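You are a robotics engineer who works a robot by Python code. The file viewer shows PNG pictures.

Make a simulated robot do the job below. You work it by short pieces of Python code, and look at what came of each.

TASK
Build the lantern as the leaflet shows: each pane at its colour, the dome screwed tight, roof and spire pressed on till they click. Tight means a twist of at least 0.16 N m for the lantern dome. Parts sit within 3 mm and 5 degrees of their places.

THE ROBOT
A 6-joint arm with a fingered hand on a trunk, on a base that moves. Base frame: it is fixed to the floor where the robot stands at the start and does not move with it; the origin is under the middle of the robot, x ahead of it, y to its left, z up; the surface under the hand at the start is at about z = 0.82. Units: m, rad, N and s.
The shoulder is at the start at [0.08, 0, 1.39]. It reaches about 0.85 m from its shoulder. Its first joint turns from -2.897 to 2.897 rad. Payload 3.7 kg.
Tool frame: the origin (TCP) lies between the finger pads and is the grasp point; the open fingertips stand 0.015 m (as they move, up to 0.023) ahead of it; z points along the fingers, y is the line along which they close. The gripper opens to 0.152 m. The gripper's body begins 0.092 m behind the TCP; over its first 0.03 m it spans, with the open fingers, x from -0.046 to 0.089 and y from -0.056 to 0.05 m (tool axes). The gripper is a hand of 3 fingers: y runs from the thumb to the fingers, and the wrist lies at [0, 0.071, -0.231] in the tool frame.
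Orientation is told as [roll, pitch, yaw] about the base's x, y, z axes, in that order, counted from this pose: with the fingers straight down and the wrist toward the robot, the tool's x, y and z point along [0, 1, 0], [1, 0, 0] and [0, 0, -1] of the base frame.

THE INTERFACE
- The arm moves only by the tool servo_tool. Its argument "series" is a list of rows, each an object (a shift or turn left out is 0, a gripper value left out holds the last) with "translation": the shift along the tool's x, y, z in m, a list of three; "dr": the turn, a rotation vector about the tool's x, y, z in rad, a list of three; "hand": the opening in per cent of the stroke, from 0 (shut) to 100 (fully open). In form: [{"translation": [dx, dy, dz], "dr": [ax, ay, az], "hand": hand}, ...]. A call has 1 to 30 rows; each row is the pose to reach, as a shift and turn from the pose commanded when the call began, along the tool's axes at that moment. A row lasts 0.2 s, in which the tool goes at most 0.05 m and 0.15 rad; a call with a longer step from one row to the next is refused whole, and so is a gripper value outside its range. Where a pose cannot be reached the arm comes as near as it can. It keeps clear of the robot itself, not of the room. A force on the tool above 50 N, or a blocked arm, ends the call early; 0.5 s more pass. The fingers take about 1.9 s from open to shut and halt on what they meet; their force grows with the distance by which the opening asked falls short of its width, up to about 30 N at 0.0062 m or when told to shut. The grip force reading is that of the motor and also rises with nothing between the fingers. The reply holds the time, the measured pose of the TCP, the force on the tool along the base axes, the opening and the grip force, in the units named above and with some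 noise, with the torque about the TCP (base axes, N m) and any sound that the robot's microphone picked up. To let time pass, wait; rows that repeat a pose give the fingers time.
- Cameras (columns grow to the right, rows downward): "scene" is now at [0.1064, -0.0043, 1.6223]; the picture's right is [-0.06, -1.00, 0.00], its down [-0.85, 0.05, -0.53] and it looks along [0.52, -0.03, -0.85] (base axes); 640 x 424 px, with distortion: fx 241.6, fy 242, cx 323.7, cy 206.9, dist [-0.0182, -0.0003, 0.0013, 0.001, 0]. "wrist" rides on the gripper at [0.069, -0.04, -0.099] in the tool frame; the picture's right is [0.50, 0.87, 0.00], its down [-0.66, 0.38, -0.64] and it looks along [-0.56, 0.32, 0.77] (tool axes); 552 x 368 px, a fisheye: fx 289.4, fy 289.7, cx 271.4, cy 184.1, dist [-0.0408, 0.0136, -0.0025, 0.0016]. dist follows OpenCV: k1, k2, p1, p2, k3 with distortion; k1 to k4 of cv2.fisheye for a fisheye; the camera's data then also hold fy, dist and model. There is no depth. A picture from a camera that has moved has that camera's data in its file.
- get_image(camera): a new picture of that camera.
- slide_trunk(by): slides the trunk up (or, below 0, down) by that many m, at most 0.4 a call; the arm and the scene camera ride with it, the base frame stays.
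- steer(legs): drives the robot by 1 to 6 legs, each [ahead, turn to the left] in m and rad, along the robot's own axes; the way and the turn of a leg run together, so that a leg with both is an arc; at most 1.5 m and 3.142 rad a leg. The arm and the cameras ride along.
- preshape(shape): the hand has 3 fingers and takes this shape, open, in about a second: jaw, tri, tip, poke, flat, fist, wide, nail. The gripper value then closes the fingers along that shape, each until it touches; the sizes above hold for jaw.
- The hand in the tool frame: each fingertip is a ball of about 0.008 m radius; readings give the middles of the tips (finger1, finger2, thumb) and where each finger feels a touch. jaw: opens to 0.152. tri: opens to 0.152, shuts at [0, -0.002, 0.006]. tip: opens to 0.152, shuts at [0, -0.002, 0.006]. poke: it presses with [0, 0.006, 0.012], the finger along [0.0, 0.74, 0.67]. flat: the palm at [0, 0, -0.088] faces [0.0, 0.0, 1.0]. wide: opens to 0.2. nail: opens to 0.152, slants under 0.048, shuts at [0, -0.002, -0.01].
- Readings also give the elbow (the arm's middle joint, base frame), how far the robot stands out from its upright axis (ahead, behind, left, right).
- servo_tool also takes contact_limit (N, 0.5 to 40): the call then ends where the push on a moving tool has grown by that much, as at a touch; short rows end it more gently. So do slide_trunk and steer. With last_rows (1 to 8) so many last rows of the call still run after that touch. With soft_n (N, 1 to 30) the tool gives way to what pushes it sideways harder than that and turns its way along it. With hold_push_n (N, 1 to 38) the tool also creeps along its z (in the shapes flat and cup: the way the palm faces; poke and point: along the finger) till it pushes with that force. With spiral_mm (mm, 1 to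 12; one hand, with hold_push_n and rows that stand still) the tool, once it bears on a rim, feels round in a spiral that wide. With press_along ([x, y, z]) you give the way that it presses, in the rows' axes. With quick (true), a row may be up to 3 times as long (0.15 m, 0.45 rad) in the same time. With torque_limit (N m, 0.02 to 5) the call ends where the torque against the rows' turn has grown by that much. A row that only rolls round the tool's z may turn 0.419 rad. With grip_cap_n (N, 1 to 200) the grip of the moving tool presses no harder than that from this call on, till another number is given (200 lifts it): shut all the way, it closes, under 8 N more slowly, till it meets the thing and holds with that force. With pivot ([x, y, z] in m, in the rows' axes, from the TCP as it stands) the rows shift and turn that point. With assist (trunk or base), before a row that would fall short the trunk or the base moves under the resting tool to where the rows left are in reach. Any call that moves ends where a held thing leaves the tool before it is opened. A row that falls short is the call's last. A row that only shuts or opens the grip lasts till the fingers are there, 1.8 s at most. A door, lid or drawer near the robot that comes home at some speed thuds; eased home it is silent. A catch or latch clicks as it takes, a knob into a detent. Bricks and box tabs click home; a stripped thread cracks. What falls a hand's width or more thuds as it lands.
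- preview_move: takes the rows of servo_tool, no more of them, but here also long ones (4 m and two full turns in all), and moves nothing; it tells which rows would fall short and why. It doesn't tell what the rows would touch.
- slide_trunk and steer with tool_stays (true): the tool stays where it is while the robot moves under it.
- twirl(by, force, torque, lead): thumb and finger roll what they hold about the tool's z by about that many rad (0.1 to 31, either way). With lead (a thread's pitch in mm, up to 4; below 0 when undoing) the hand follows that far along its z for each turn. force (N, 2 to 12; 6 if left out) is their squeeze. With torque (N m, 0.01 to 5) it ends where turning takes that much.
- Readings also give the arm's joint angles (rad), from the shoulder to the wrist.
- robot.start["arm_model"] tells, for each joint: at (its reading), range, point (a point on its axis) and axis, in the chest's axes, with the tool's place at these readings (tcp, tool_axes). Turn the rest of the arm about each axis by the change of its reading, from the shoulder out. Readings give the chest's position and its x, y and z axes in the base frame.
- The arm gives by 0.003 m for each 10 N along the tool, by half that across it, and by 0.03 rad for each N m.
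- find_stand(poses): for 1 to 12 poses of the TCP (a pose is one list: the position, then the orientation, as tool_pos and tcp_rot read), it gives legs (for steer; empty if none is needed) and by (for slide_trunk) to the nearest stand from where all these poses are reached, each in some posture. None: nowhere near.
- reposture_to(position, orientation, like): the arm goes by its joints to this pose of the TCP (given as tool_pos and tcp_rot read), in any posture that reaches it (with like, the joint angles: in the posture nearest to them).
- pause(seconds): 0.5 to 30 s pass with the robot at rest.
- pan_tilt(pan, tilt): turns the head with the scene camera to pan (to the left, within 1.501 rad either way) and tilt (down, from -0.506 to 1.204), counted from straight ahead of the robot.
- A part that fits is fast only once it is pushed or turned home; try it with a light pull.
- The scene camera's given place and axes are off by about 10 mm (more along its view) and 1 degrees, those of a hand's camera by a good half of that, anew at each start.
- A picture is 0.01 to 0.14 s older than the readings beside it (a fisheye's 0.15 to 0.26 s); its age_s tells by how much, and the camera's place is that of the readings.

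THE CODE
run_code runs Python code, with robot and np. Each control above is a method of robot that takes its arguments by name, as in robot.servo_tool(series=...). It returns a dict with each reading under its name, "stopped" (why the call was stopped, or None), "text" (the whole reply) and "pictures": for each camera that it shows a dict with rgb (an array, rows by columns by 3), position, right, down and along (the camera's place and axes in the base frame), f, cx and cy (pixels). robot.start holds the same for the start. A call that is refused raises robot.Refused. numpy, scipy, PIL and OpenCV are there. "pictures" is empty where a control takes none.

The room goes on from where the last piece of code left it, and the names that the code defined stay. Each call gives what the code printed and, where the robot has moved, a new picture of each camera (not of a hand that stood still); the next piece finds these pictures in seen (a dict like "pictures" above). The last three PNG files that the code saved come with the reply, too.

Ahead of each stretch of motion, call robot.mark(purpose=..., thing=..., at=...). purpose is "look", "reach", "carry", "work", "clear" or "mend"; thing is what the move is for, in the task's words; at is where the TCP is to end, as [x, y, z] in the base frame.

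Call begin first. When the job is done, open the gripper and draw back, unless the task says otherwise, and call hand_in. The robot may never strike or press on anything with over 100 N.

Request:
begin()

```text
The code runs in /workdir/runs/start0.
t: 0.0
tool_pos: [0.5, 0.3327, 1.0446]
tcp_rot: [-0.001, 0.002, -0.001]
ft_force: [0.1, -0.4, -0.2]
wrist_torque: [0.01, 0.02, 0.02]
gripper_width: 0.152
grip_force: 0.0
shape: jaw
fingertips: [[0.0728, 0.0421, 0.0066], [-0.0728, 0.0428, 0.0062], [-0.0002, -0.0836, 0.0057]]
joint angles: [-0.597, 1.363, 0.0, 0.04, 0.405, -1.981, 0.648]
elbow: [0.3626, 0.191, 1.3537]
trunk travel left (down, up): [-0.75, 0.09]
robot x, y, heading: [0.0016, -0.0003, 0.003]
stands out: [0.633, 0.268, 0.429, 0.304]
chest position: [0.0006, 0.0004, 1.3884]
chest axes: [[1.0, 0.0, 0.0], [0.0, 1.0, -0.0001], [0.0, 0.0001, 1.0]]
head pan, tilt: [-0.059, 1.018]
at 0 s; pictures: scene, wrist
```

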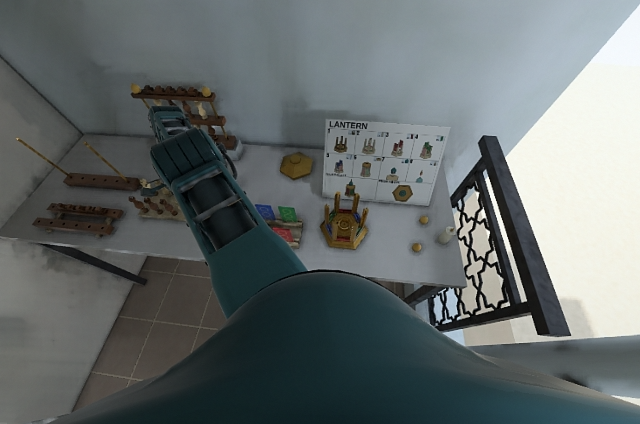

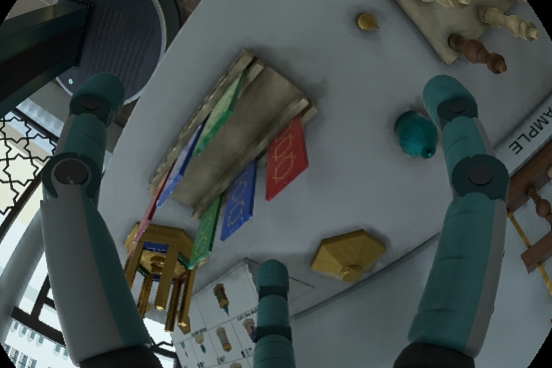

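```python
from PIL import Image
import cv2, os
print(robot.start.keys())
print(robot.start['arm_model'])
for k,p in robot.start['pictures'].items():
    print(k,{a:b for a,b in p.items() if a!='rgb'})
def crop(p,x0,y0,x1,y1,s,name):
    im=Image.fromarray(p['rgb'] if isinstance(p,dict) else p).crop((x0,y0,x1,y1)).resize((int((x1-x0)*s),int((y1-y0)*s)),Image.LANCZOS); im.save(name)
P0=robot.start['pictures']
crop(P0['scene'],310,110,465,215,8,'a.png')
crop(P0['scene'],230,140,400,270,7,'b.png')
crop(P0['wrist'],0,0,552,368,2.5,'c.png')
```

```text
dict_keys(['stopped', 'text', 't', 'tool_pos', 'tcp_rot', 'ft_force', 'wrist_torque', 'gripper_width', 'grip_force', 'shape', 'fingertips', 'joint angles', 'elbow', 'trunk travel left (down, up)', 'robot x, y, heading', 'stands out', 'chest position', 'chest axes', 'head pan, tilt', 'pictures', 'arm_model'])
{'at': [-0.59603, 1.36328, 0.0, 0.03997, 0.40422, -1.98165, 0.64804], 'range': [[-2.86234, 2.86234], [-1.15192, 2.16421], [0.0, 0.0], [0.03491, 2.56563], [-2.86234, 2.86234], [-2.00713, 0.95993], [-3.00197, 3.00197]], 'point': [[0.0799, -0.0002, 0.0983], [0.0799, -0.0002, 0.0001], [0.1629, 0.0561, -0.021], [0.3623, 0.1914, -0.0359], [0.4258, 0.2345, -0.0844], [0.571, 0.333, -0.1141], [0.5259, 0.3329, -0.1676]], 'axis': [[0.0, 0.0001, -1.0], [0.5614, -0.8276, -0.0001], [0.0, 0.0, 0.0], [0.5614, -0.8276, -0.0001], [0.816, 0.5535, -0.1666], [0.4619, -0.7976, -0.3879], [-0.6446, -0.0014, -0.7645]], 'slides': [False, False, False, False, False, False, False], 'tcp': [0.4998, 0.3326, -0.3445], 'tool_axes': [[-0.0005, 1.0, -0.0014], [1.0, 0.0005, -0.0024], [-0.0024, -0.0014, -1.0]]}
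scene {'position': array([ 0.1064, -0.0043,  1.6223]), 'right': array([-5.900e-02, -9.983e-01,  1.000e-04]), 'down': array([-0.8495,  0.0501, -0.5253]), 'along': array([ 0.5243, -0.0311, -0.8509]), 'f': 241.6, 'cx': 323.7, 'cy': 206.9, 'fy': 242.0, 'dist': array([-0.0182, -0.0003,  0.0013,  0.001 ,  0.    ]), 'model': 'radial', 'age_s': 0.029}
wrist {'position': array([0.4605, 0.402 , 1.1433]), 'right': array([ 0.8653,  0.5013, -0.003 ]), 'down': array([ 0.3848, -0.6603,  0.6449]), 'along': array([ 0.3213, -0.5591, -0.7643]), 'f': 289.4, 'cx': 271.4, 'cy': 184.1, 'fy': 289.7, 'dist': array([-0.0408,  0.0136, -0.0025,  0.0016]), 'model': 'fisheye', 'age_s': 0.198}
at 0 s; pictures: a.png, b.png, c.png
```

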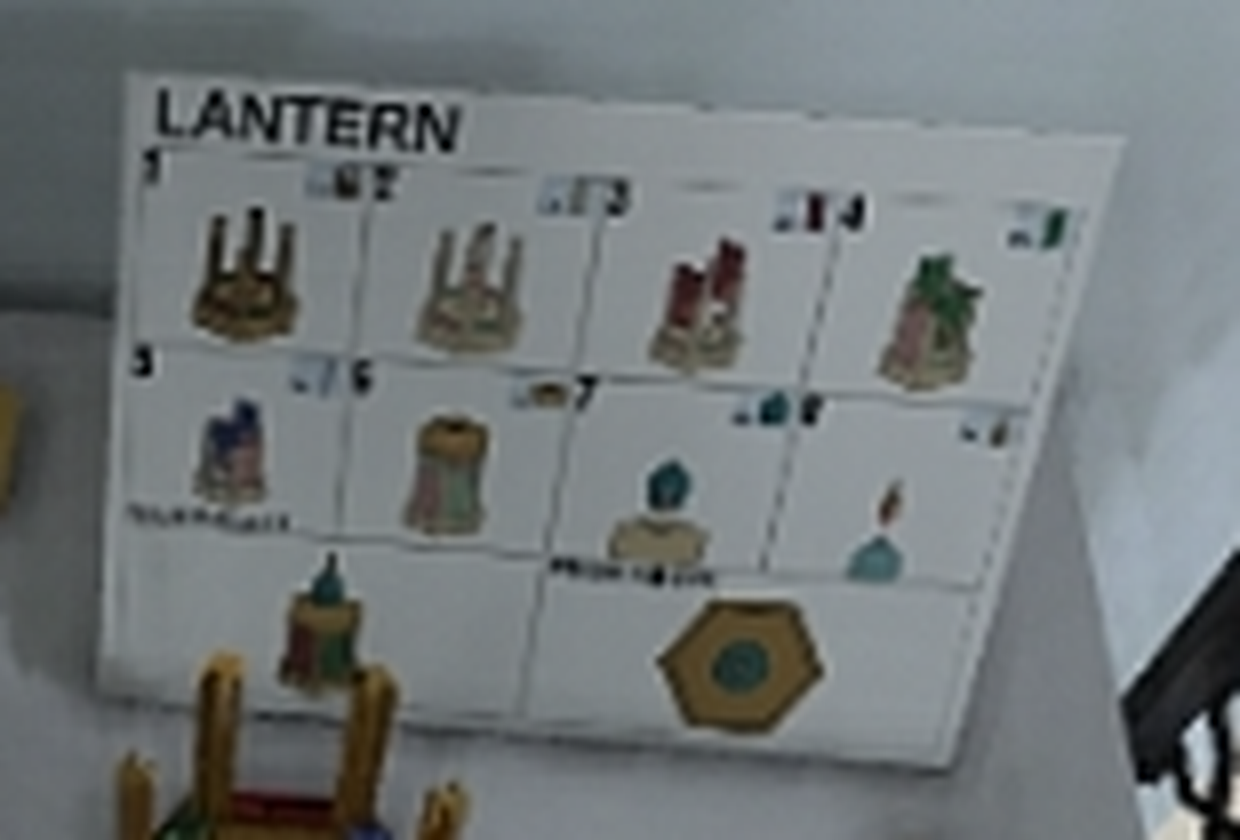

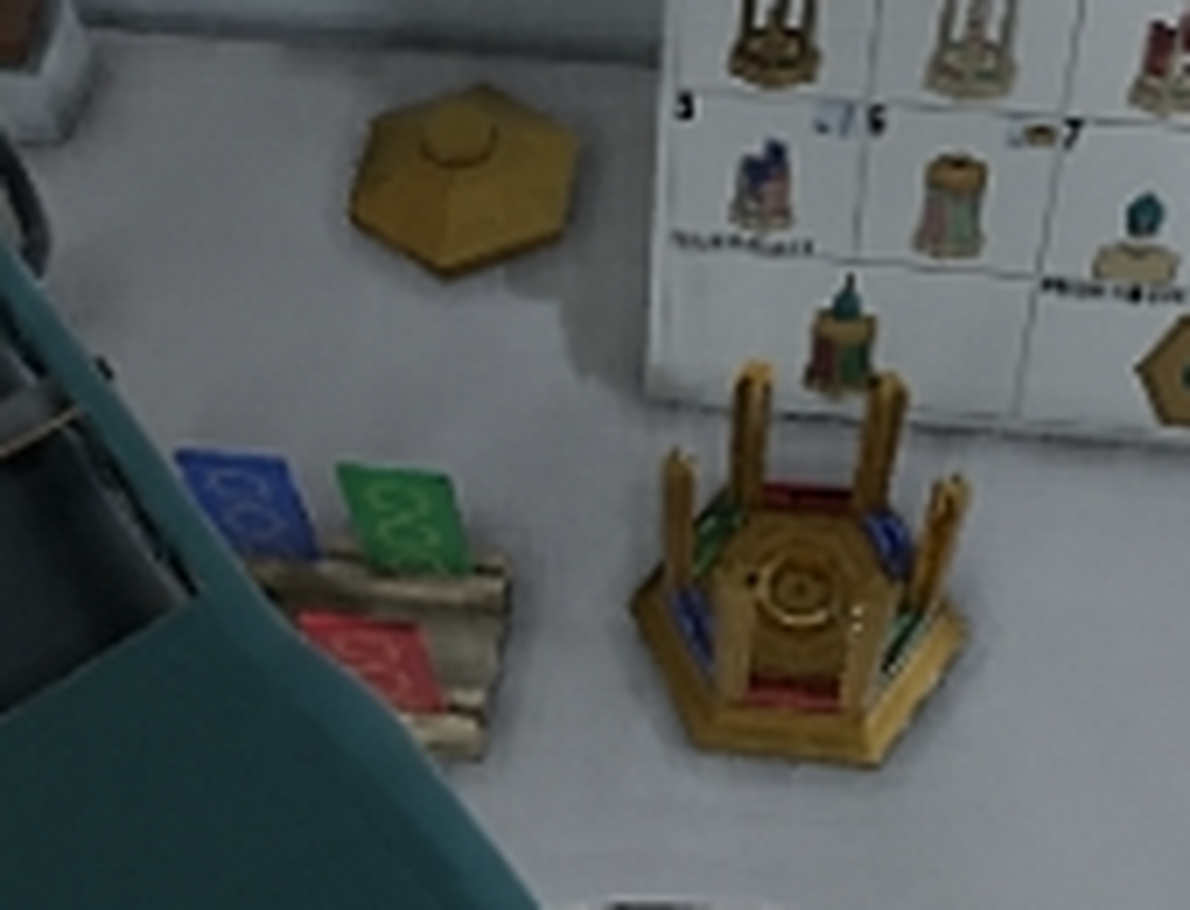

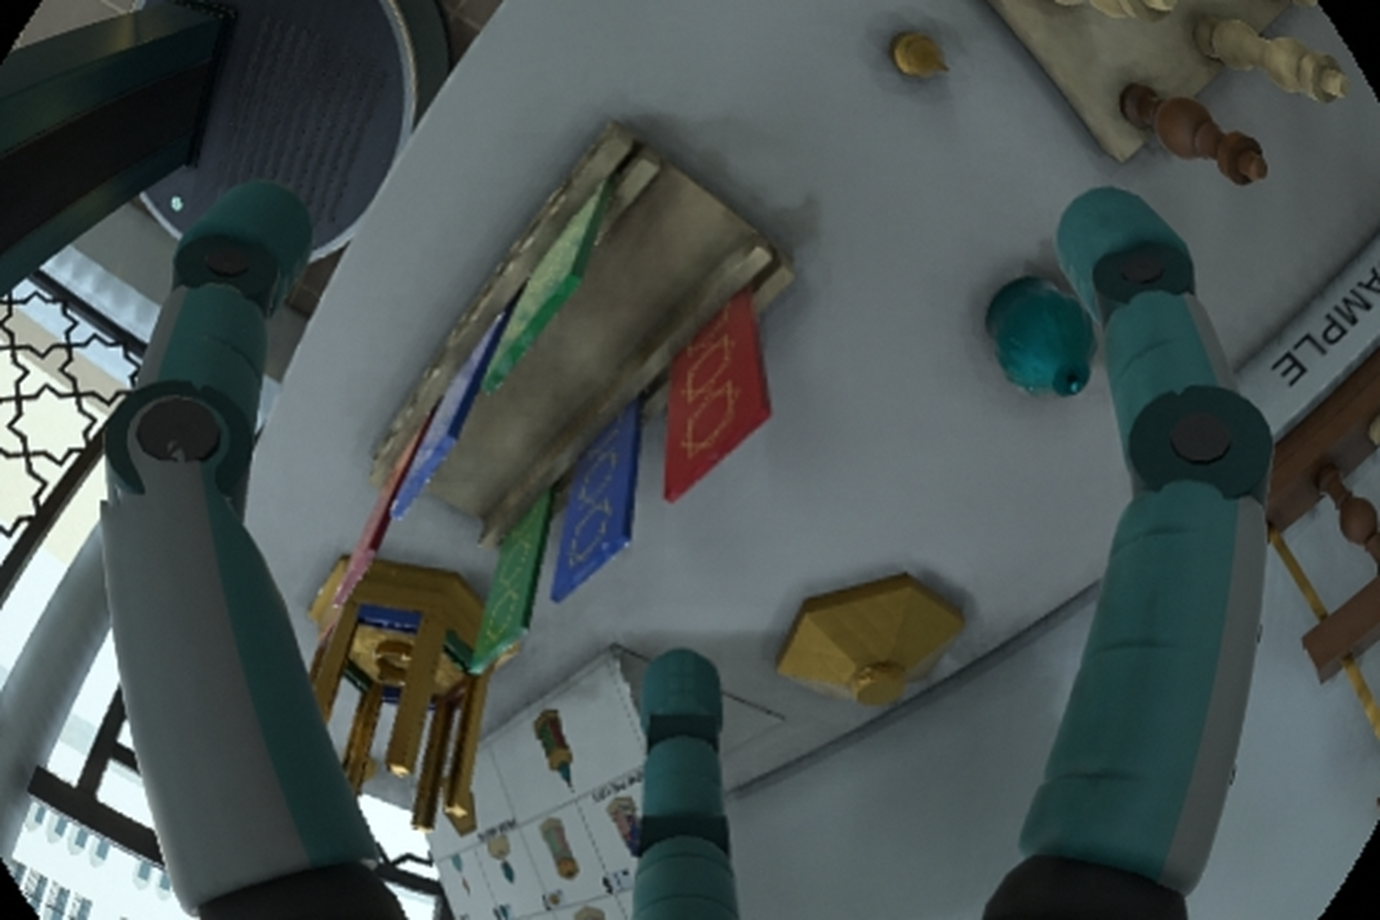

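```python
def avg(cam,n=8):
    ps=[robot.get_image(camera=cam) for i in range(n)]
    ps=[p['pictures'][cam] for p in ps]
    q=dict(ps[-1]); q['rgb']=np.clip(np.mean([p['rgb'].astype(float) for p in ps],0)+.5,0,255).astype(np.uint8)
    q['position']=np.mean([p['position'] for p in ps],0)
    for k in ('right','down','along'):
        v=np.mean([p[k] for p in ps],0); q[k]=v/np.linalg.norm(v)
    return q
S0=avg('scene',12); W0=avg('wrist',12)
def crop(p,x0,y0,x1,y1,s,name,gain=1.0,interp=Image.BICUBIC):
    a=p['rgb'] if isinstance(p,dict) else p
    a=np.clip(a.astype(float)*gain,0,255).astype(np.uint8)
    im=Image.fromarray(a).crop((x0,y0,x1,y1)).resize((int((x1-x0)*s),int((y1-y0)*s)),interp); im.save(name)
crop(S0,320,115,455,210,10,'a.png',1.6)
crop(S0,380,190,490,300,8,'b.png',1.5)
crop(S0,0,70,320,270,4,'c.png',1.5)
print(robot.get_image(camera='scene')['text'])
```

```text
taken
at 0 s; pictures: a.png, b.png, c.png
```

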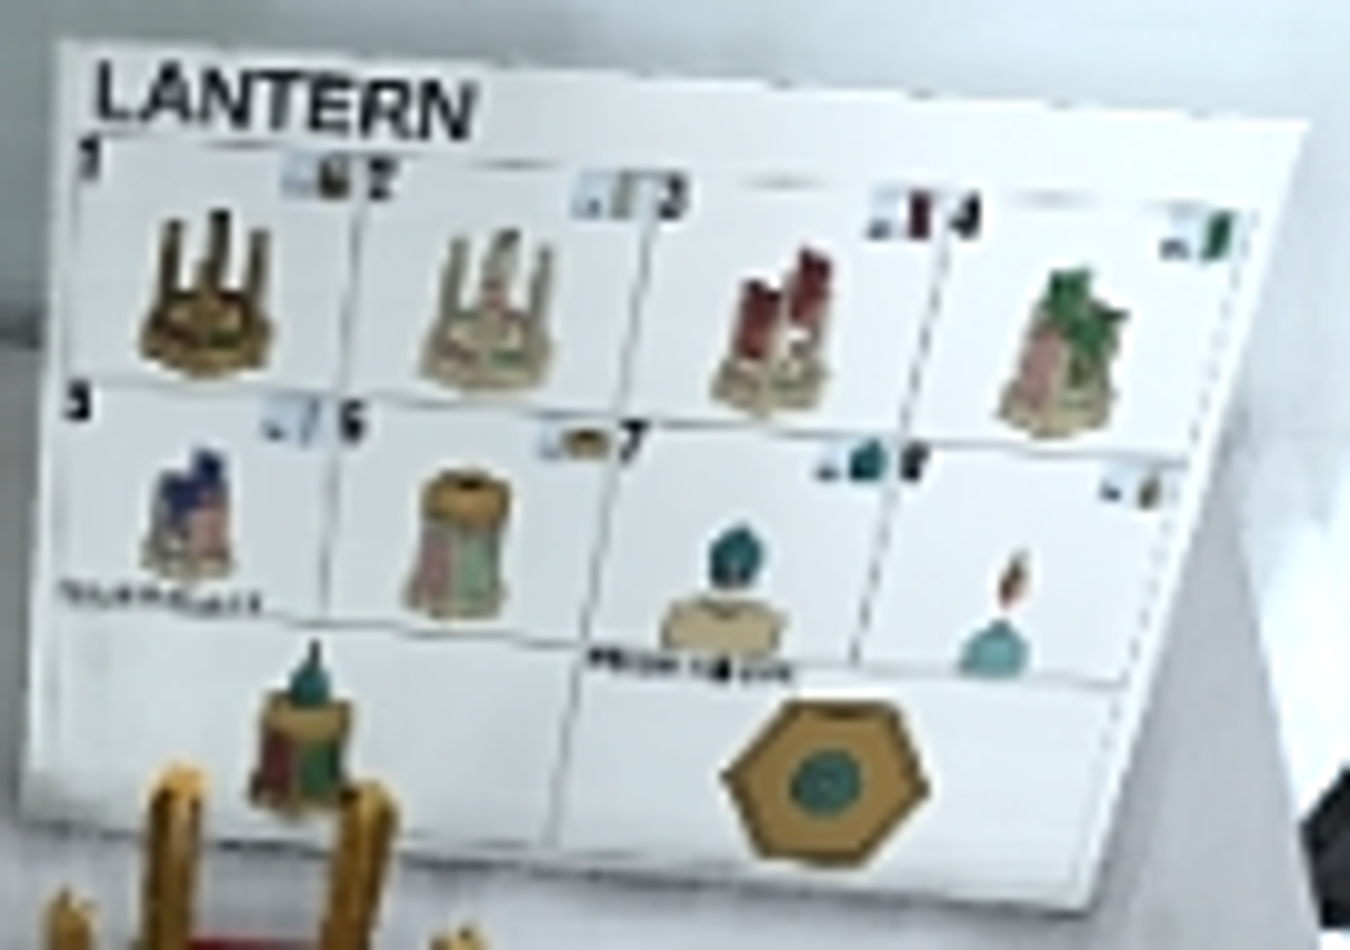

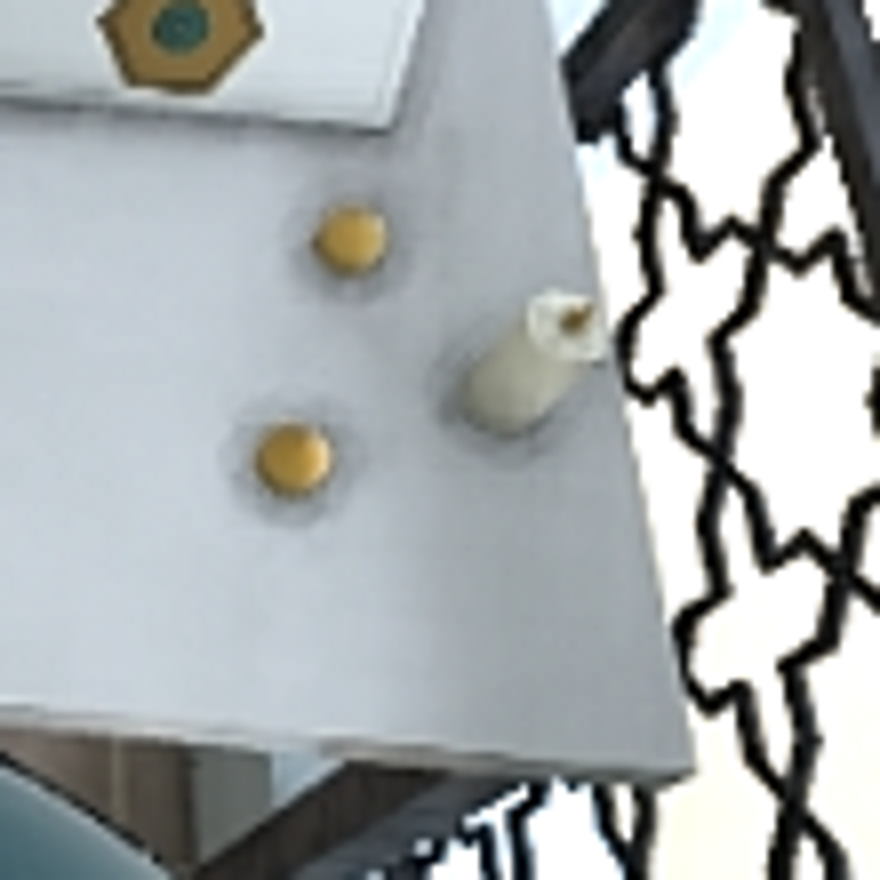

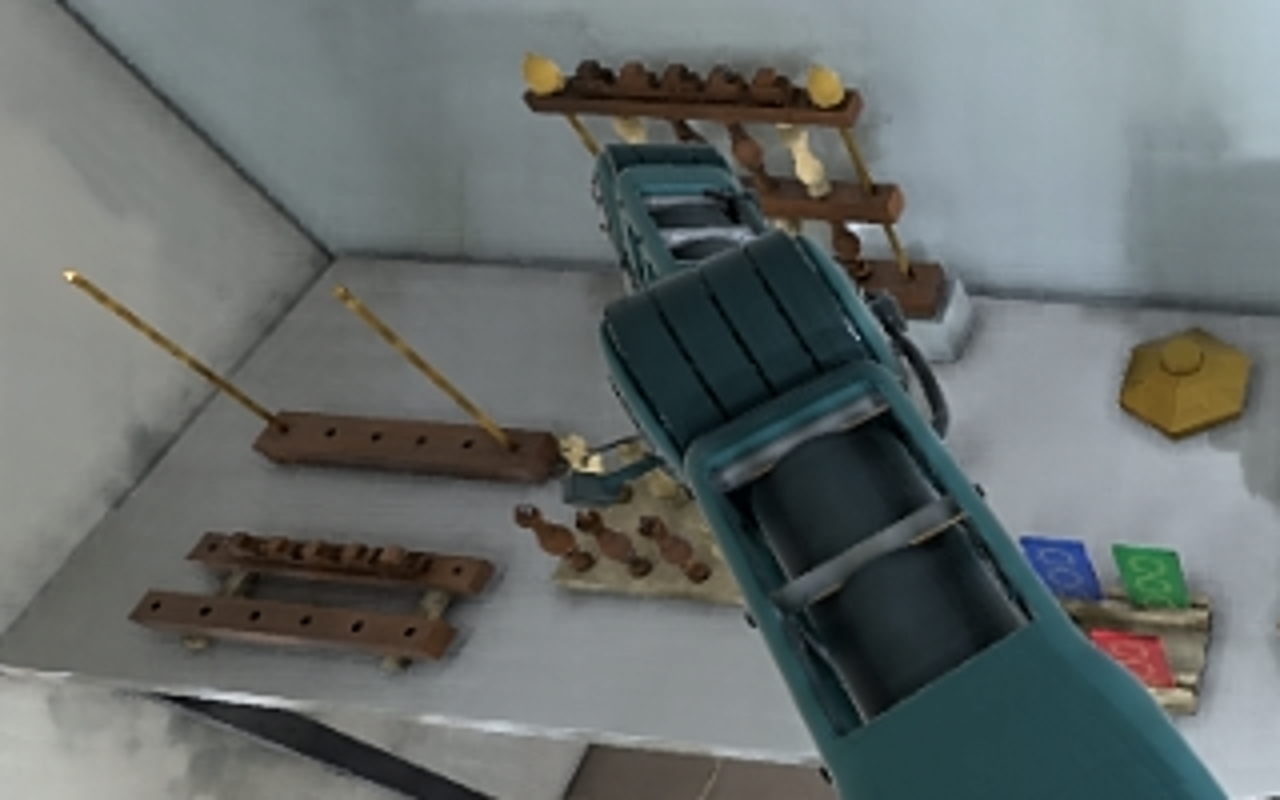

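```python
from scipy.spatial.transform import Rotation as Rot
from scipy.optimize import least_squares
np.set_printoptions(precision=4,suppress=True,linewidth=160)
def KD(p):
    K=np.array([[p['f'],0,p['cx']],[0,p.get('fy',p['f']),p['cy']],[0,0,1.]]); return K,np.array(p['dist'],float)
def camR(p):
    R=np.array([p['right'],p['down'],p['along']],float).T
    U,_,Vt=np.linalg.svd(R); return U@Vt
def ray(p,uv):
    K,D=KD(p); a=np.array(uv,float).reshape(-1,1,2)
    n=cv2.fisheye.undistortPoints(a,K,D) if p['model']=='fisheye' else cv2.undistortPoints(a,K,D)
    n=n.reshape(-1,2); d=np.c_[n,np.ones(len(n))]@camR(p).T
    d/=np.linalg.norm(d,axis=1)[:,None]
    return d if np.ndim(uv)>1 else d[0]
def onz(p,uv,z):
    d=ray(p,uv); t=(z-p['position'][2])/d[...,2]
    return p['position']+d*np.asarray(t)[...,None]
def proj(p,X):
    X=np.atleast_2d(np.array(X,float)); c=(X-p['position'])@camR(p); K,D=KD(p)
    if p['model']=='fisheye':
        r=np.hypot(c[:,0],c[:,1]); th=np.arctan2(r,c[:,2]); td=th*(1+D[0]*th**2+D[1]*th**4+D[2]*th**6+D[3]*th**8)
        s=td/np.maximum(r,1e-12); return np.c_[K[0,0]*c[:,0]*s+K[0,2],K[1,1]*c[:,1]*s+K[1,2]]
    x=c[:,0]/c[:,2];y=c[:,1]/c[:,2];r2=x*x+y*y;k=1+D[0]*r2+D[1]*r2**2+D[4]*r2**3
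    xd=x*k+2*D[2]*x*y+D[3]*(r2+2*x*x); yd=y*k+D[2]*(r2+2*y*y)+2*D[3]*x*y
    return np.c_[K[0,0]*xd+K[0,2],K[1,1]*yd+K[1,2]]
def tri(obs):
    A=np.zeros((3,3));b=np.zeros(3)
    for p,uv in obs:
        d=ray(p,uv);M=np.eye(3)-np.outer(d,d);A+=M;b+=M@p['position']
    X=np.linalg.solve(A,b)
    return X,[np.round(proj(p,X)[0]-uv,1).tolist() for p,uv in obs]
Z=0.82
print('candle base',onz(S0,(380+505/8-.5,190+395/8-.5),Z))
cb=onz(S0,(380+505/8-.5,190+395/8-.5),Z)
for h in (.04,.05,.06,.07,.08): print(h,onz(S0,(380+566/8-.5,190+325/8-.5),Z+h))
print('knobs',onz(S0,(423.5,219.5),Z+.012),onz(S0,(416.3,247),Z+.012))
def b(u,v): return (230+u/7-.5,140+v/7-.5)
print('frame base corners',[onz(S0,b(*q),Z+.005) for q in [(632,605),(697,745),(878,762),(965,630)]])
print('frame centre',onz(S0,b(800,588),Z+.03))
for h in (.09,.1,.11,.12,.13):
    T=np.array([onz(S0,b(*q),Z+h) for q in [(755,372),(888,382),(952,488),(678,462)]]); print(h,T[:,:2].ravel(),(T[2]+T[3])/2)
print('roof',[onz(S0,b(*q),Z+.005) for q in [(350,207),(445,275),(567,228),(580,140),(487,87),(375,118)]])
def c(u,v): return (u/2.5-.5,v/2.5-.5)
print('spire',onz(W0,c(915,53),Z+.01),'dome',onz(W0,c(1037,330),Z+.02))
print('roof top',tri([(S0,b(458,135)),(W0,c(878,686))]))
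print('green far top corners',tri([(S0,b(337,465)),(W0,c(527,630))]),tri([(S0,b(452,473)),(W0,c(475,672))]))
print('blue far top corners',tri([(S0,b(175,450)),(W0,c(630,540))]),tri([(S0,b(288,457)),(W0,c(555,600))]))
print('leaflet',onz(S0,(322,197),Z),onz(S0,(429,206),Z))
print('table corner',onz(S0,(466,286.5),Z))
```

```text
candle base [ 0.4402 -0.4552  0.82  ]
0.04 [ 0.4547 -0.4703  0.86  ]
0.05 [ 0.4501 -0.4642  0.87  ]
0.06 [ 0.4456 -0.4581  0.88  ]
0.07 [ 0.441  -0.4519  0.89  ]
0.08 [ 0.4364 -0.4458  0.9   ]
knobs [ 0.5166 -0.4017  0.832 ] [ 0.4104 -0.3464  0.832 ]
frame base corners [array([ 0.5161, -0.0141,  0.825 ]), array([ 0.4354, -0.0428,  0.825 ]), array([ 0.421 , -0.1327,  0.825 ]), array([ 0.4912, -0.1875,  0.825 ])]
frame centre [ 0.508  -0.1006  0.85  ]
0.09 [ 0.6025 -0.0829  0.5923 -0.1503  0.5275 -0.1735  0.5505 -0.0399] [ 0.539  -0.1067  0.91  ]
0.1 [ 0.5955 -0.0818  0.5855 -0.1482  0.5216 -0.1711  0.5442 -0.0394] [ 0.5329 -0.1053  0.92  ]
0.11 [ 0.5885 -0.0807  0.5786 -0.1462  0.5157 -0.1688  0.538  -0.0389] [ 0.5269 -0.1038  0.93  ]
0.12 [ 0.5816 -0.0796  0.5718 -0.1441  0.5098 -0.1664  0.5318 -0.0384] [ 0.5208 -0.1024  0.94  ]
0.13 [ 0.5746 -0.0785  0.565  -0.1421  0.5039 -0.164   0.5255 -0.0379] [ 0.5147 -0.1009  0.95  ]
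roof [array([0.7995, 0.1451, 0.825 ]), array([0.743 , 0.0863, 0.825 ]), array([0.7748, 0.0125, 0.825 ]), array([0.846 , 0.0021, 0.825 ]), array([0.8954, 0.0606, 0.825 ]), array([0.8727, 0.1321, 0.825 ])]
spire [0.5644 0.4231 0.83  ] dome [0.7043 0.3518 0.84  ]
roof top (array([0.8237, 0.0756, 0.8582]), [[0.0, 0.0], [0.0, 0.0]])
green far top corners (array([0.5374, 0.1237, 0.9403]), [[-0.1, 0.5], [1.0, 1.1]]) (array([0.5282, 0.0693, 0.9402]), [[-0.1, 0.9], [1.5, 1.7]])
blue far top corners (array([0.5528, 0.2027, 0.9368]), [[-0.1, 0.5], [1.2, 1.3]]) (array([0.543 , 0.148 , 0.9374]), [[-0.1, 1.1], [2.0, 2.4]])
leaflet [ 0.6476 -0.0296  0.82  ] [ 0.5809 -0.446   0.82  ]
table corner [ 0.2699 -0.4787  0.82  ]
at 0 s; pictures: none, as the robot has not moved
```

```python
AM=robot.start['arm_model']
Q0=np.array(AM['at']);PT=np.array(AM['point']);AX=np.array(AM['axis']);RG=np.array(AM['range'])
T0=np.array(AM['tcp']);RT0=np.array(AM['tool_axes']).T
R0=np.array([[0,1,0],[1,0,0],[0,0,-1.]]).T
def rpy2R(r): return Rot.from_euler('xyz',r).as_matrix()@R0
def R2rpy(R): return Rot.from_matrix(R@R0.T).as_euler('xyz')
def rodr(a,t):
    K=np.array([[0,-a[2],a[1]],[a[2],0,-a[0]],[-a[1],a[0],0]]);return np.eye(3)+np.sin(t)*K+(1-np.cos(t))*K@K
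JI=[0,1,3,4,5,6]
def fk(q,full=False):
    R=np.eye(3);t=np.zeros(3);pts=[];axs=[]
    for i in JI:
        a=AX[i]/np.linalg.norm(AX[i]);pts.append(R@PT[i]+t);axs.append(R@a)
        Ri=rodr(a,q[i]-Q0[i]);ti=PT[i]-Ri@PT[i]
        t=R@ti+t;R=R@Ri
    if full: return R@T0+t,R@RT0,np.array(pts),np.array(axs)
    return R@T0+t,R@RT0
def ik(p,R,q0,it=60,lim=True):
    q=np.array(q0,float)
    for k in range(it):
        x,Rx,pts,axs=fk(q,True)
        e=np.r_[p-x,0.3*Rot.from_matrix(R@Rx.T).as_rotvec()]
        if np.linalg.norm(e)<1e-5:break
        J=np.vstack([np.cross(axs,x-pts).T,0.3*axs.T])
        dq=J.T@np.linalg.solve(J@J.T+1e-5*np.eye(6),e)
        m=np.abs(dq).max()
        if m>.4:dq*=.4/m
        q[JI]+=dq
        if lim:q=np.clip(q,RG[:,0],RG[:,1])
    return q,np.linalg.norm(e)
def margin(q): return np.minimum(q-RG[:,0],RG[:,1]-q)[JI]
rng=np.random.default_rng(0)
def allik(p,R,n=14):
    out=[]
    az=np.arctan2(p[1],p[0]-.08)
    for k in range(n):
        q0=np.array([-az,rng.uniform(.5,2),0,rng.uniform(.4,1.8),rng.uniform(-2.5,2.5),rng.uniform(-1.8,.8),rng.uniform(-2.8,2.8)])
        q,e=ik(p,R,q0,40)
        if e<1e-3 and not any(np.abs(q-o).max()<.05 for o in out): out.append(q)
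    return out
import time
t=time.time()
for ch in (1.388,1.25,1.1):
  for yaw in range(-180,180,30):
    s=allik(np.array([.505,-.10,.96-ch]),rpy2R([0,0,np.radians(yaw-9)]),8)
    print(ch,yaw-9,[np.round(q[JI],2).tolist() for q in s])
print(time.time()-t)
```

```text
1.388 -189 []
1.388 -159 [[0.34, 0.33, 1.83, 0.43, -1.58, 2.57]]
1.388 -129 [[0.39, 0.41, 1.69, 0.68, -1.8, 2.13]]
1.388 -99 []
1.388 -69 []
1.388 -39 []
1.388 -9 []
1.388 21 []
1.388 51 []
1.388 81 [[0.07, 0.48, 1.57, -0.77, -1.98, -1.83]]
1.388 111 [[0.08, 0.38, 1.74, -0.63, -1.73, -2.25]]
1.388 141 [[0.15, 0.31, 1.85, -0.33, -1.54, -2.71]]
1.25 -189 []
1.25 -159 [[0.34, 0.58, 2.02, 0.47, -1.99, 2.77]]
1.25 -129 []
1.25 -99 []
1.25 -69 []
1.25 -39 []
1.25 -9 []
1.25 21 []
1.25 51 []
1.25 81 []
1.25 111 []
1.25 141 [[0.15, 0.57, 2.05, -0.36, -1.97, -2.86]]
1.1 -189 []
1.1 -159 []
1.1 -129 []
1.1 -99 []
1.1 -69 []
1.1 -39 []
1.1 -9 []
1.1 21 []
1.1 51 []
1.1 81 []
1.1 111 []
1.1 141 []
5.6818108558654785
at 0 s; pictures: none, as the robot has not moved
```

```python
# analytic-ish: wrist centre IK then wrist angles by numeric
def solve_down(r,dz,rel,q0=None):
    p=np.array([.08+r,0,dz]);R=rpy2R([0,0,np.radians(rel)])
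    if q0 is None: q0=np.array([0,.6,0,1.2,-.5,-1.5,-np.radians(rel)*1.0])
    q,e=ik(p,R,q0,40,lim=False)
    return q,e
for dz in (.90-1.475,.96-1.475,1.08-1.475,1.15-1.475):
  print('dz',round(dz,3),'tcp z at top trunk',round(dz+1.475,3))
  for r in (.3,.35,.4,.45,.5,.55,.6,.65):
    row=[];q=None
    for rel in (170,160,140,120,100,80,60,40,20,0):
        q1,e=solve_down(r,dz,rel,q)
        if e<1e-3 and q1[3]>0:
            q=q1;m=margin(q1);row.append('%5.2f(%d)'%(m.min(),JI[m.argmin()]+1))
        else: row.append('   --   ')
    print(r,' '.join(row))
```

```text
dz -0.575 tcp z at top trunk 0.9
0.3  0.13(7)  0.38(7)  0.73(4)  0.52(6)  0.30(6)  0.10(6) -0.07(6) -0.21(6) -0.29(6) -0.32(6)
0.35  0.12(7)  0.36(7)  0.77(6)  0.56(6)  0.35(6)  0.15(6) -0.01(6) -0.13(6) -0.21(6) -0.24(6)
0.4  0.11(7)  0.35(7)  0.77(7)  0.61(6)  0.41(6)  0.23(6)  0.09(6) -0.01(6) -0.07(6) -0.08(6)
0.45  0.12(7)  0.36(7)  0.79(7)  0.69(6)  0.51(6)  0.36(6)  0.28(6)    --       --       --   
0.5  0.13(7)  0.39(7)  0.85(7)  0.79(4)  0.48(4)    --       --       --       --       --   
0.55  0.18(7)  0.48(7)  0.35(4)    --       --       --       --       --       --       --   
0.6    --       --       --       --       --       --       --       --       --       --   
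0.65    --       --       --       --       --       --       --       --       --       --   
dz -0.515 tcp z at top trunk 0.96
0.3  0.09(7)  0.30(7)  0.51(4)  0.35(6)  0.13(6) -0.07(6) -0.25(6) -0.40(6) -0.51(6) -0.55(6)
0.35  0.08(7)  0.28(7)  0.57(6)  0.38(6)  0.18(6) -0.02(6) -0.19(6) -0.34(6) -0.44(6) -0.47(6)
0.4  0.07(7)  0.28(7)  0.62(6)  0.43(6)  0.24(6)  0.05(6) -0.11(6) -0.24(6) -0.33(6) -0.35(6)
0.45  0.08(7)  0.29(7)  0.67(7)  0.51(6)  0.32(6)  0.15(6)  0.01(6) -0.08(6) -0.13(6) -0.14(6)
0.5  0.09(7)  0.31(7)  0.71(7)  0.61(6)  0.44(6)  0.32(6)    --       --       --       --   
0.55  0.11(7)  0.35(7)  0.78(7)  0.66(4)    --       --       --       --       --       --   
0.6  0.17(7)  0.36(4)    --       --       --       --       --       --       --       --   
0.65    --       --       --       --       --       --       --       --       --       --   
dz -0.395 tcp z at top trunk 1.08
0.3  0.01(7)  0.14(4)  0.12(6) -0.02(6) -0.19(6) -0.36(6) -0.54(6) -0.72(6) -0.88(6) -0.97(6)
0.35  0.01(7)  0.15(7)  0.17(6)  0.03(6) -0.13(6) -0.30(6) -0.48(6) -0.66(6) -0.81(6) -0.88(6)
0.4  0.01(7)  0.16(7)  0.23(6)  0.10(6) -0.06(6) -0.24(6) -0.41(6) -0.58(6) -0.71(6) -0.76(6)
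0.45  0.02(7)  0.18(7)  0.31(6)  0.18(6)  0.02(6) -0.15(6) -0.32(6) -0.46(6) -0.57(6) -0.61(6)
0.5  0.03(7)  0.19(7)  0.41(6)  0.28(6)  0.12(6) -0.03(6) -0.18(6) -0.28(6) -0.34(6) -0.35(6)
0.55  0.04(7)  0.22(7)  0.53(6)  0.41(6)  0.27(6)  0.15(6)    --       --       --       --   
0.6  0.06(7)  0.26(7)  0.65(7)  0.61(6)    --       --       --       --       --       --   
0.65  0.12(7)  0.26(4)    --       --       --       --       --       --       --       --   
dz -0.325 tcp z at top trunk 1.15
0.3 -0.08(6) -0.09(6) -0.15(6) -0.23(6) -0.34(6) -0.47(6) -0.62(6) -0.78(6) -0.94(6) -1.06(6)
0.35 -0.04(7) -0.01(6) -0.07(6) -0.16(6) -0.28(6) -0.42(6) -0.58(6) -0.76(6) -0.94(6) -1.09(6)
0.4 -0.02(7)  0.08(6)  0.02(6) -0.08(6) -0.21(6) -0.36(6) -0.53(6) -0.70(6) -0.87(6) -0.96(6)
0.45 -0.01(7)  0.12(7)  0.12(6)  0.01(6) -0.12(6) -0.28(6) -0.45(6) -0.61(6) -0.75(6) -0.81(6)
0.5  0.00(7)  0.14(7)  0.23(6)  0.12(6) -0.02(6) -0.17(6) -0.33(6) -0.46(6) -0.55(6) -0.58(6)
0.55  0.02(7)  0.17(7)  0.36(6)  0.25(6)  0.12(6) -0.02(6) -0.11(6)    --       --       --   
0.6  0.04(7)  0.21(7)  0.53(6)  0.43(6)  0.35(6)    --       --       --       --       --   
0.65  0.07(7)  0.28(7)  0.37(4)    --       --       --       --       --       --       --
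at 0 s; pictures: none, as the robot has not moved
```

```python
def Rz(a): return Rot.from_euler('z',a).as_matrix()
def toolR(yaw_deg,lean_deg=0,nrm_deg=None):
    R=rpy2R([0,0,np.radians(yaw_deg)])
    n=yaw_deg if nrm_deg is None else nrm_deg
    a=np.array([np.cos(np.radians(n)),np.sin(np.radians(n)),0])
    return rodr(a,np.radians(lean_deg))@R
WR=None
def ikw(p,R,sh=(0.08,0),ch=1.475,sgn=1,q0=None):
    pc=np.array([p[0]-sh[0]+.08,p[1]-sh[1],p[2]-ch]);az=np.arctan2(pc[1],pc[0]-.08)
    if q0 is None:
        rel=(np.arctan2(R[1,1],R[0,1])-az)
        rel=rel%(2*np.pi) if sgn>0 else -((-rel)%(2*np.pi))
        q0=np.array([-az,.6,0,1.2,-.5*np.sin(rel),-1.5,-rel])
    q,e=ik(pc,R,q0,30,lim=False)
    return q,(margin(q).min() if e<1e-3 else -9)
def best(p,R,sh=(.08,0),sgn=1,chs=(1.47,1.40,1.33)):
    r=[(ikw(p,R,sh,ch,sgn)[1],ch) for ch in chs]; return max(r)
FC=np.array([.507,-.100]);
def slot(a): return FC+.056*np.array([np.cos(np.radians(a)),np.sin(np.radians(a))])
rack={'gF':(.533,.097),'bF':(.548,.175),'rF':(.562,.255),'rN':(.46,.11),'bN':(.475,.19),'gN':(.49,.27)}
t=time.time()
for col,n,slots in (('r',171,(-9,171)),('b',111,(111,-69)),('g',51,(51,231))):
  for lean in (-20,-10,0,10,20):
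    pk=[best(np.r_[rack[col+s],.94],toolR(170.4,lean),chs=(1.47,))[0] for s in 'FN']
    pl=[best(np.r_[slot(a),z],toolR(n,lean),chs=(1.47,))[0] for a in slots for z in (1.08,.955)]
    print(col,lean,np.round(pk,2),np.round(pl,2))
print(time.time()-t)
print('table edge',onz(S0,[(466,286.5),(380,278.5),(200,259),(100,249),(0,236)],Z))
```

```text
r -20 [0.67 0.29] [-0.16 -0.36 -0.14 -0.36]
r -10 [0.71 0.37] [-0.18 -0.29 -0.17 -0.3 ]
r 0 [0.76 0.41] [-0.2  -0.22 -0.21 -0.24]
r 10 [0.49 0.44] [-0.23 -0.16 -0.25 -0.17]
r 20 [-9.    0.46] [-0.24 -0.08 -0.27 -0.1 ]
b -20 [0.44 0.56] [0.29 0.7  0.45 0.87]
b -10 [0.5  0.59] [0.17 0.54 0.35 0.73]
b 0 [0.54 0.61] [0.08 0.42 0.28 0.63]
b 10 [0.58 0.62] [0.03 0.34 0.24 0.57]
b 20 [0.66 0.61] [-0.    0.3   0.22  0.55]
g -20 [0.22 0.77] [-0.2   0.09 -0.15  0.14]
g -10 [0.29 0.78] [-0.27  0.05 -0.23  0.06]
g 0 [0.34 0.78] [-0.31  0.06 -0.3   0.01]
g 10 [0.39 0.72] [-0.31 -9.   -0.34 -0.01]
g 20 [0.44 0.62] [-0.23 -9.   -0.35  0.06]
0.31786656379699707
table edge [[ 0.2699 -0.4787  0.82  ]
 [ 0.3129 -0.2028  0.82  ]
 [ 0.415   0.4069  0.82  ]
 [ 0.4725  0.7783  0.82  ]
 [ 0.5469  1.1959  0.82  ]]
at 0 s; pictures: none, as the robot has not moved
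```

```python
import itertools
# table: margin as function of r,dz,rel for upright tool
rs=np.arange(.25,.72,.025);dzs=np.arange(-.66,-.2,.03);rels=np.arange(0,181,10)
TB=np.full((len(rs),len(dzs),len(rels)),-1.)
t=time.time()
for i,r in enumerate(rs):
  for j,dz in enumerate(dzs):
    if np.hypot(r-.075,dz+.231)>.61: continue
    q=None
    for k in range(len(rels)-1,-1,-1):
        q1,e=solve_down(r,dz,rels[k],q if q is not None else np.array([0,.6,0,1.2,0,-1.5,-np.radians(rels[k])]))
        if e<1e-3 and q1[3]>0:
            q=q1;m=margin(q1);m[2]=m[2]*.4;TB[i,j,k]=m.min()
        elif k<len(rels)-1: break
print(time.time()-t)
from scipy.interpolate import RegularGridInterpolator as RGI
MI=RGI((rs,dzs,rels),TB,bounds_error=False,fill_value=-1)
def mg(xy,z,yaw,sh,sgn,chs=(1.47,1.43,1.39,1.35,1.3)):
    d=np.array(xy)-sh;az=np.degrees(np.arctan2(d[1],d[0]));rel=(sgn*(yaw-az))%360
    if rel>180: return -1
    return MI([[np.hypot(*d),z-c,rel] for c in chs]).max()
res=[]
for sx in np.arange(-.04,.17,.04):
  for sy in np.arange(-.3,.36,.05):
    sh=np.array([sx,sy])
    for sgn in (1,-1):
      row=[]
      for col,n,slots in (('r',171,(-9,171)),('g',51,(51,231)),('b',111,(111,-69))):
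        bb=(-9,)
        for perm in (slots,slots[::-1]):
          ms=[]
          for s,a in zip('FN',perm):
            o=[]
            for k in range(6):
              yp=170.4+60*k
              m1=mg(rack[col+s],.95,yp,sh,sgn)
              if m1<-.1: continue
              for fl in (0,180):
                yl=n+60*k+fl
                m2=min(mg(slot(a),1.08,yl,sh,sgn),mg(slot(a),.955,yl,sh,sgn))
                o.append((round(float(min(m1,m2)),2),round(yp%360),yl%360))
            ms.append(max(o) if o else (-1,0,0))
          if min(ms)[0]>bb[0]: bb=(min(ms)[0],ms,perm)
        row.append(bb)
      res.append((min(r[0] for r in row),round(sx,2),round(sy,2),sgn,row))
res.sort(key=lambda r:-r[0])
for r in res[:12]:print(r)
print(time.time()-t)
```

```text
7.9087488651275635
(0.06, np.float64(0.04), np.float64(0.15), 1, [(0.3, [(0.3, 110, 111), (0.34, 110, 111)], (-9, 171)), (0.06, [(0.07, 50, 111), (0.06, 170, 51)], (51, 231)), (0.15, [(0.15, 170, 111), (0.18, 170, 111)], (111, -69))])
(0.05, np.float64(0.04), np.float64(0.15), -1, [(0.05, [(0.24, 230, 231), (0.05, 230, 231)], (-9, 171)), (0.09, [(0.09, 290, 171), (0.24, 290, 171)], (51, 231)), (0.13, [(0.13, 290, 231), (0.29, 230, 171)], (111, -69))])
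(0.04, np.float64(0.04), np.float64(0.25), -1, [(0.05, [(0.13, 230, 231), (0.05, 170, 171)], (171, -9)), (0.04, [(0.04, 170, 231), (0.11, 290, 171)], (51, 231)), (0.29, [(0.29, 230, 171), (0.29, 230, 171)], (111, -69))])
(0.04, np.float64(0.08), np.float64(0.2), 1, [(0.32, [(0.39, 110, 111), (0.32, 110, 111)], (-9, 171)), (0.1, [(0.1, 50, 111), (0.11, 170, 51)], (51, 231)), (0.04, [(0.17, 110, 51), (0.04, 170, 111)], (-69, 111))])
(0.02, np.float64(0.08), np.float64(0.25), -1, [(0.02, [(0.02, 230, 231), (0.09, 170, 171)], (171, -9)), (0.02, [(0.06, 170, 231), (0.02, 290, 171)], (51, 231)), (0.31, [(0.31, 230, 171), (0.38, 230, 171)], (111, -69))])
(0.0, np.float64(0.04), np.float64(0.1), -1, [(0.05, [(0.31, 230, 231), (0.05, 230, 231)], (-9, 171)), (0.0, [(0.0, 290, 171), (0.2, 290, 171)], (51, 231)), (0.14, [(0.14, 290, 231), (0.19, 230, 171)], (111, -69))])
(-0.01, np.float64(0.08), np.float64(0.15), 1, [(0.28, [(0.35, 110, 111), (0.28, 110, 111)], (-9, 171)), (-0.01, [(0.04, 50, 111), (-0.01, 170, 51)], (51, 231)), (0.14, [(0.14, 170, 111), (0.19, 170, 111)], (111, -69))])
(-0.01, np.float64(0.12), np.float64(0.2), 1, [(0.25, [(0.36, 110, 111), (0.25, 110, 111)], (-9, 171)), (-0.01, [(-0.01, 50, 111), (0.06, 170, 51)], (51, 231)), (0.04, [(0.16, 110, 51), (0.04, 170, 111)], (-69, 111))])
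(-0.01, np.float64(0.16), np.float64(0.2), -1, [(0.02, [(0.06, 230, 231), (0.02, 170, 171)], (-9, 171)), (-0.01, [(-0.01, 170, 231), (-0.0, 290, 171)], (51, 231)), (0.21, [(0.21, 230, 171), (0.25, 230, 171)], (111, -69))])
(-0.02, np.float64(0.04), np.float64(0.2), 1, [(0.36, [(0.36, 110, 111), (0.37, 110, 111)], (-9, 171)), (-0.02, [(-0.02, 50, 111), (0.18, 170, 51)], (51, 231)), (0.02, [(0.02, 170, 111), (0.04, 170, 111)], (111, -69))])
(-0.02, np.float64(0.08), np.float64(0.2), -1, [(-0.02, [(0.22, 230, 231), (-0.02, 230, 231)], (-9, 171)), (0.07, [(0.07, 290, 171), (0.09, 290, 171)], (51, 231)), (0.22, [(0.22, 230, 171), (0.36, 230, 171)], (111, -69))])
(-0.03, np.float64(0.08), np.float64(0.1), -1, [(-0.03, [(0.22, 230, 231), (-0.03, 230, 231)], (-9, 171)), (0.02, [(0.02, 290, 171), (0.21, 290, 171)], (51, 231)), (0.05, [(0.05, 290, 231), (0.2, 230, 171)], (111, -69))])
10.042903184890747
at 0 s; pictures: none, as the robot has not moved
```

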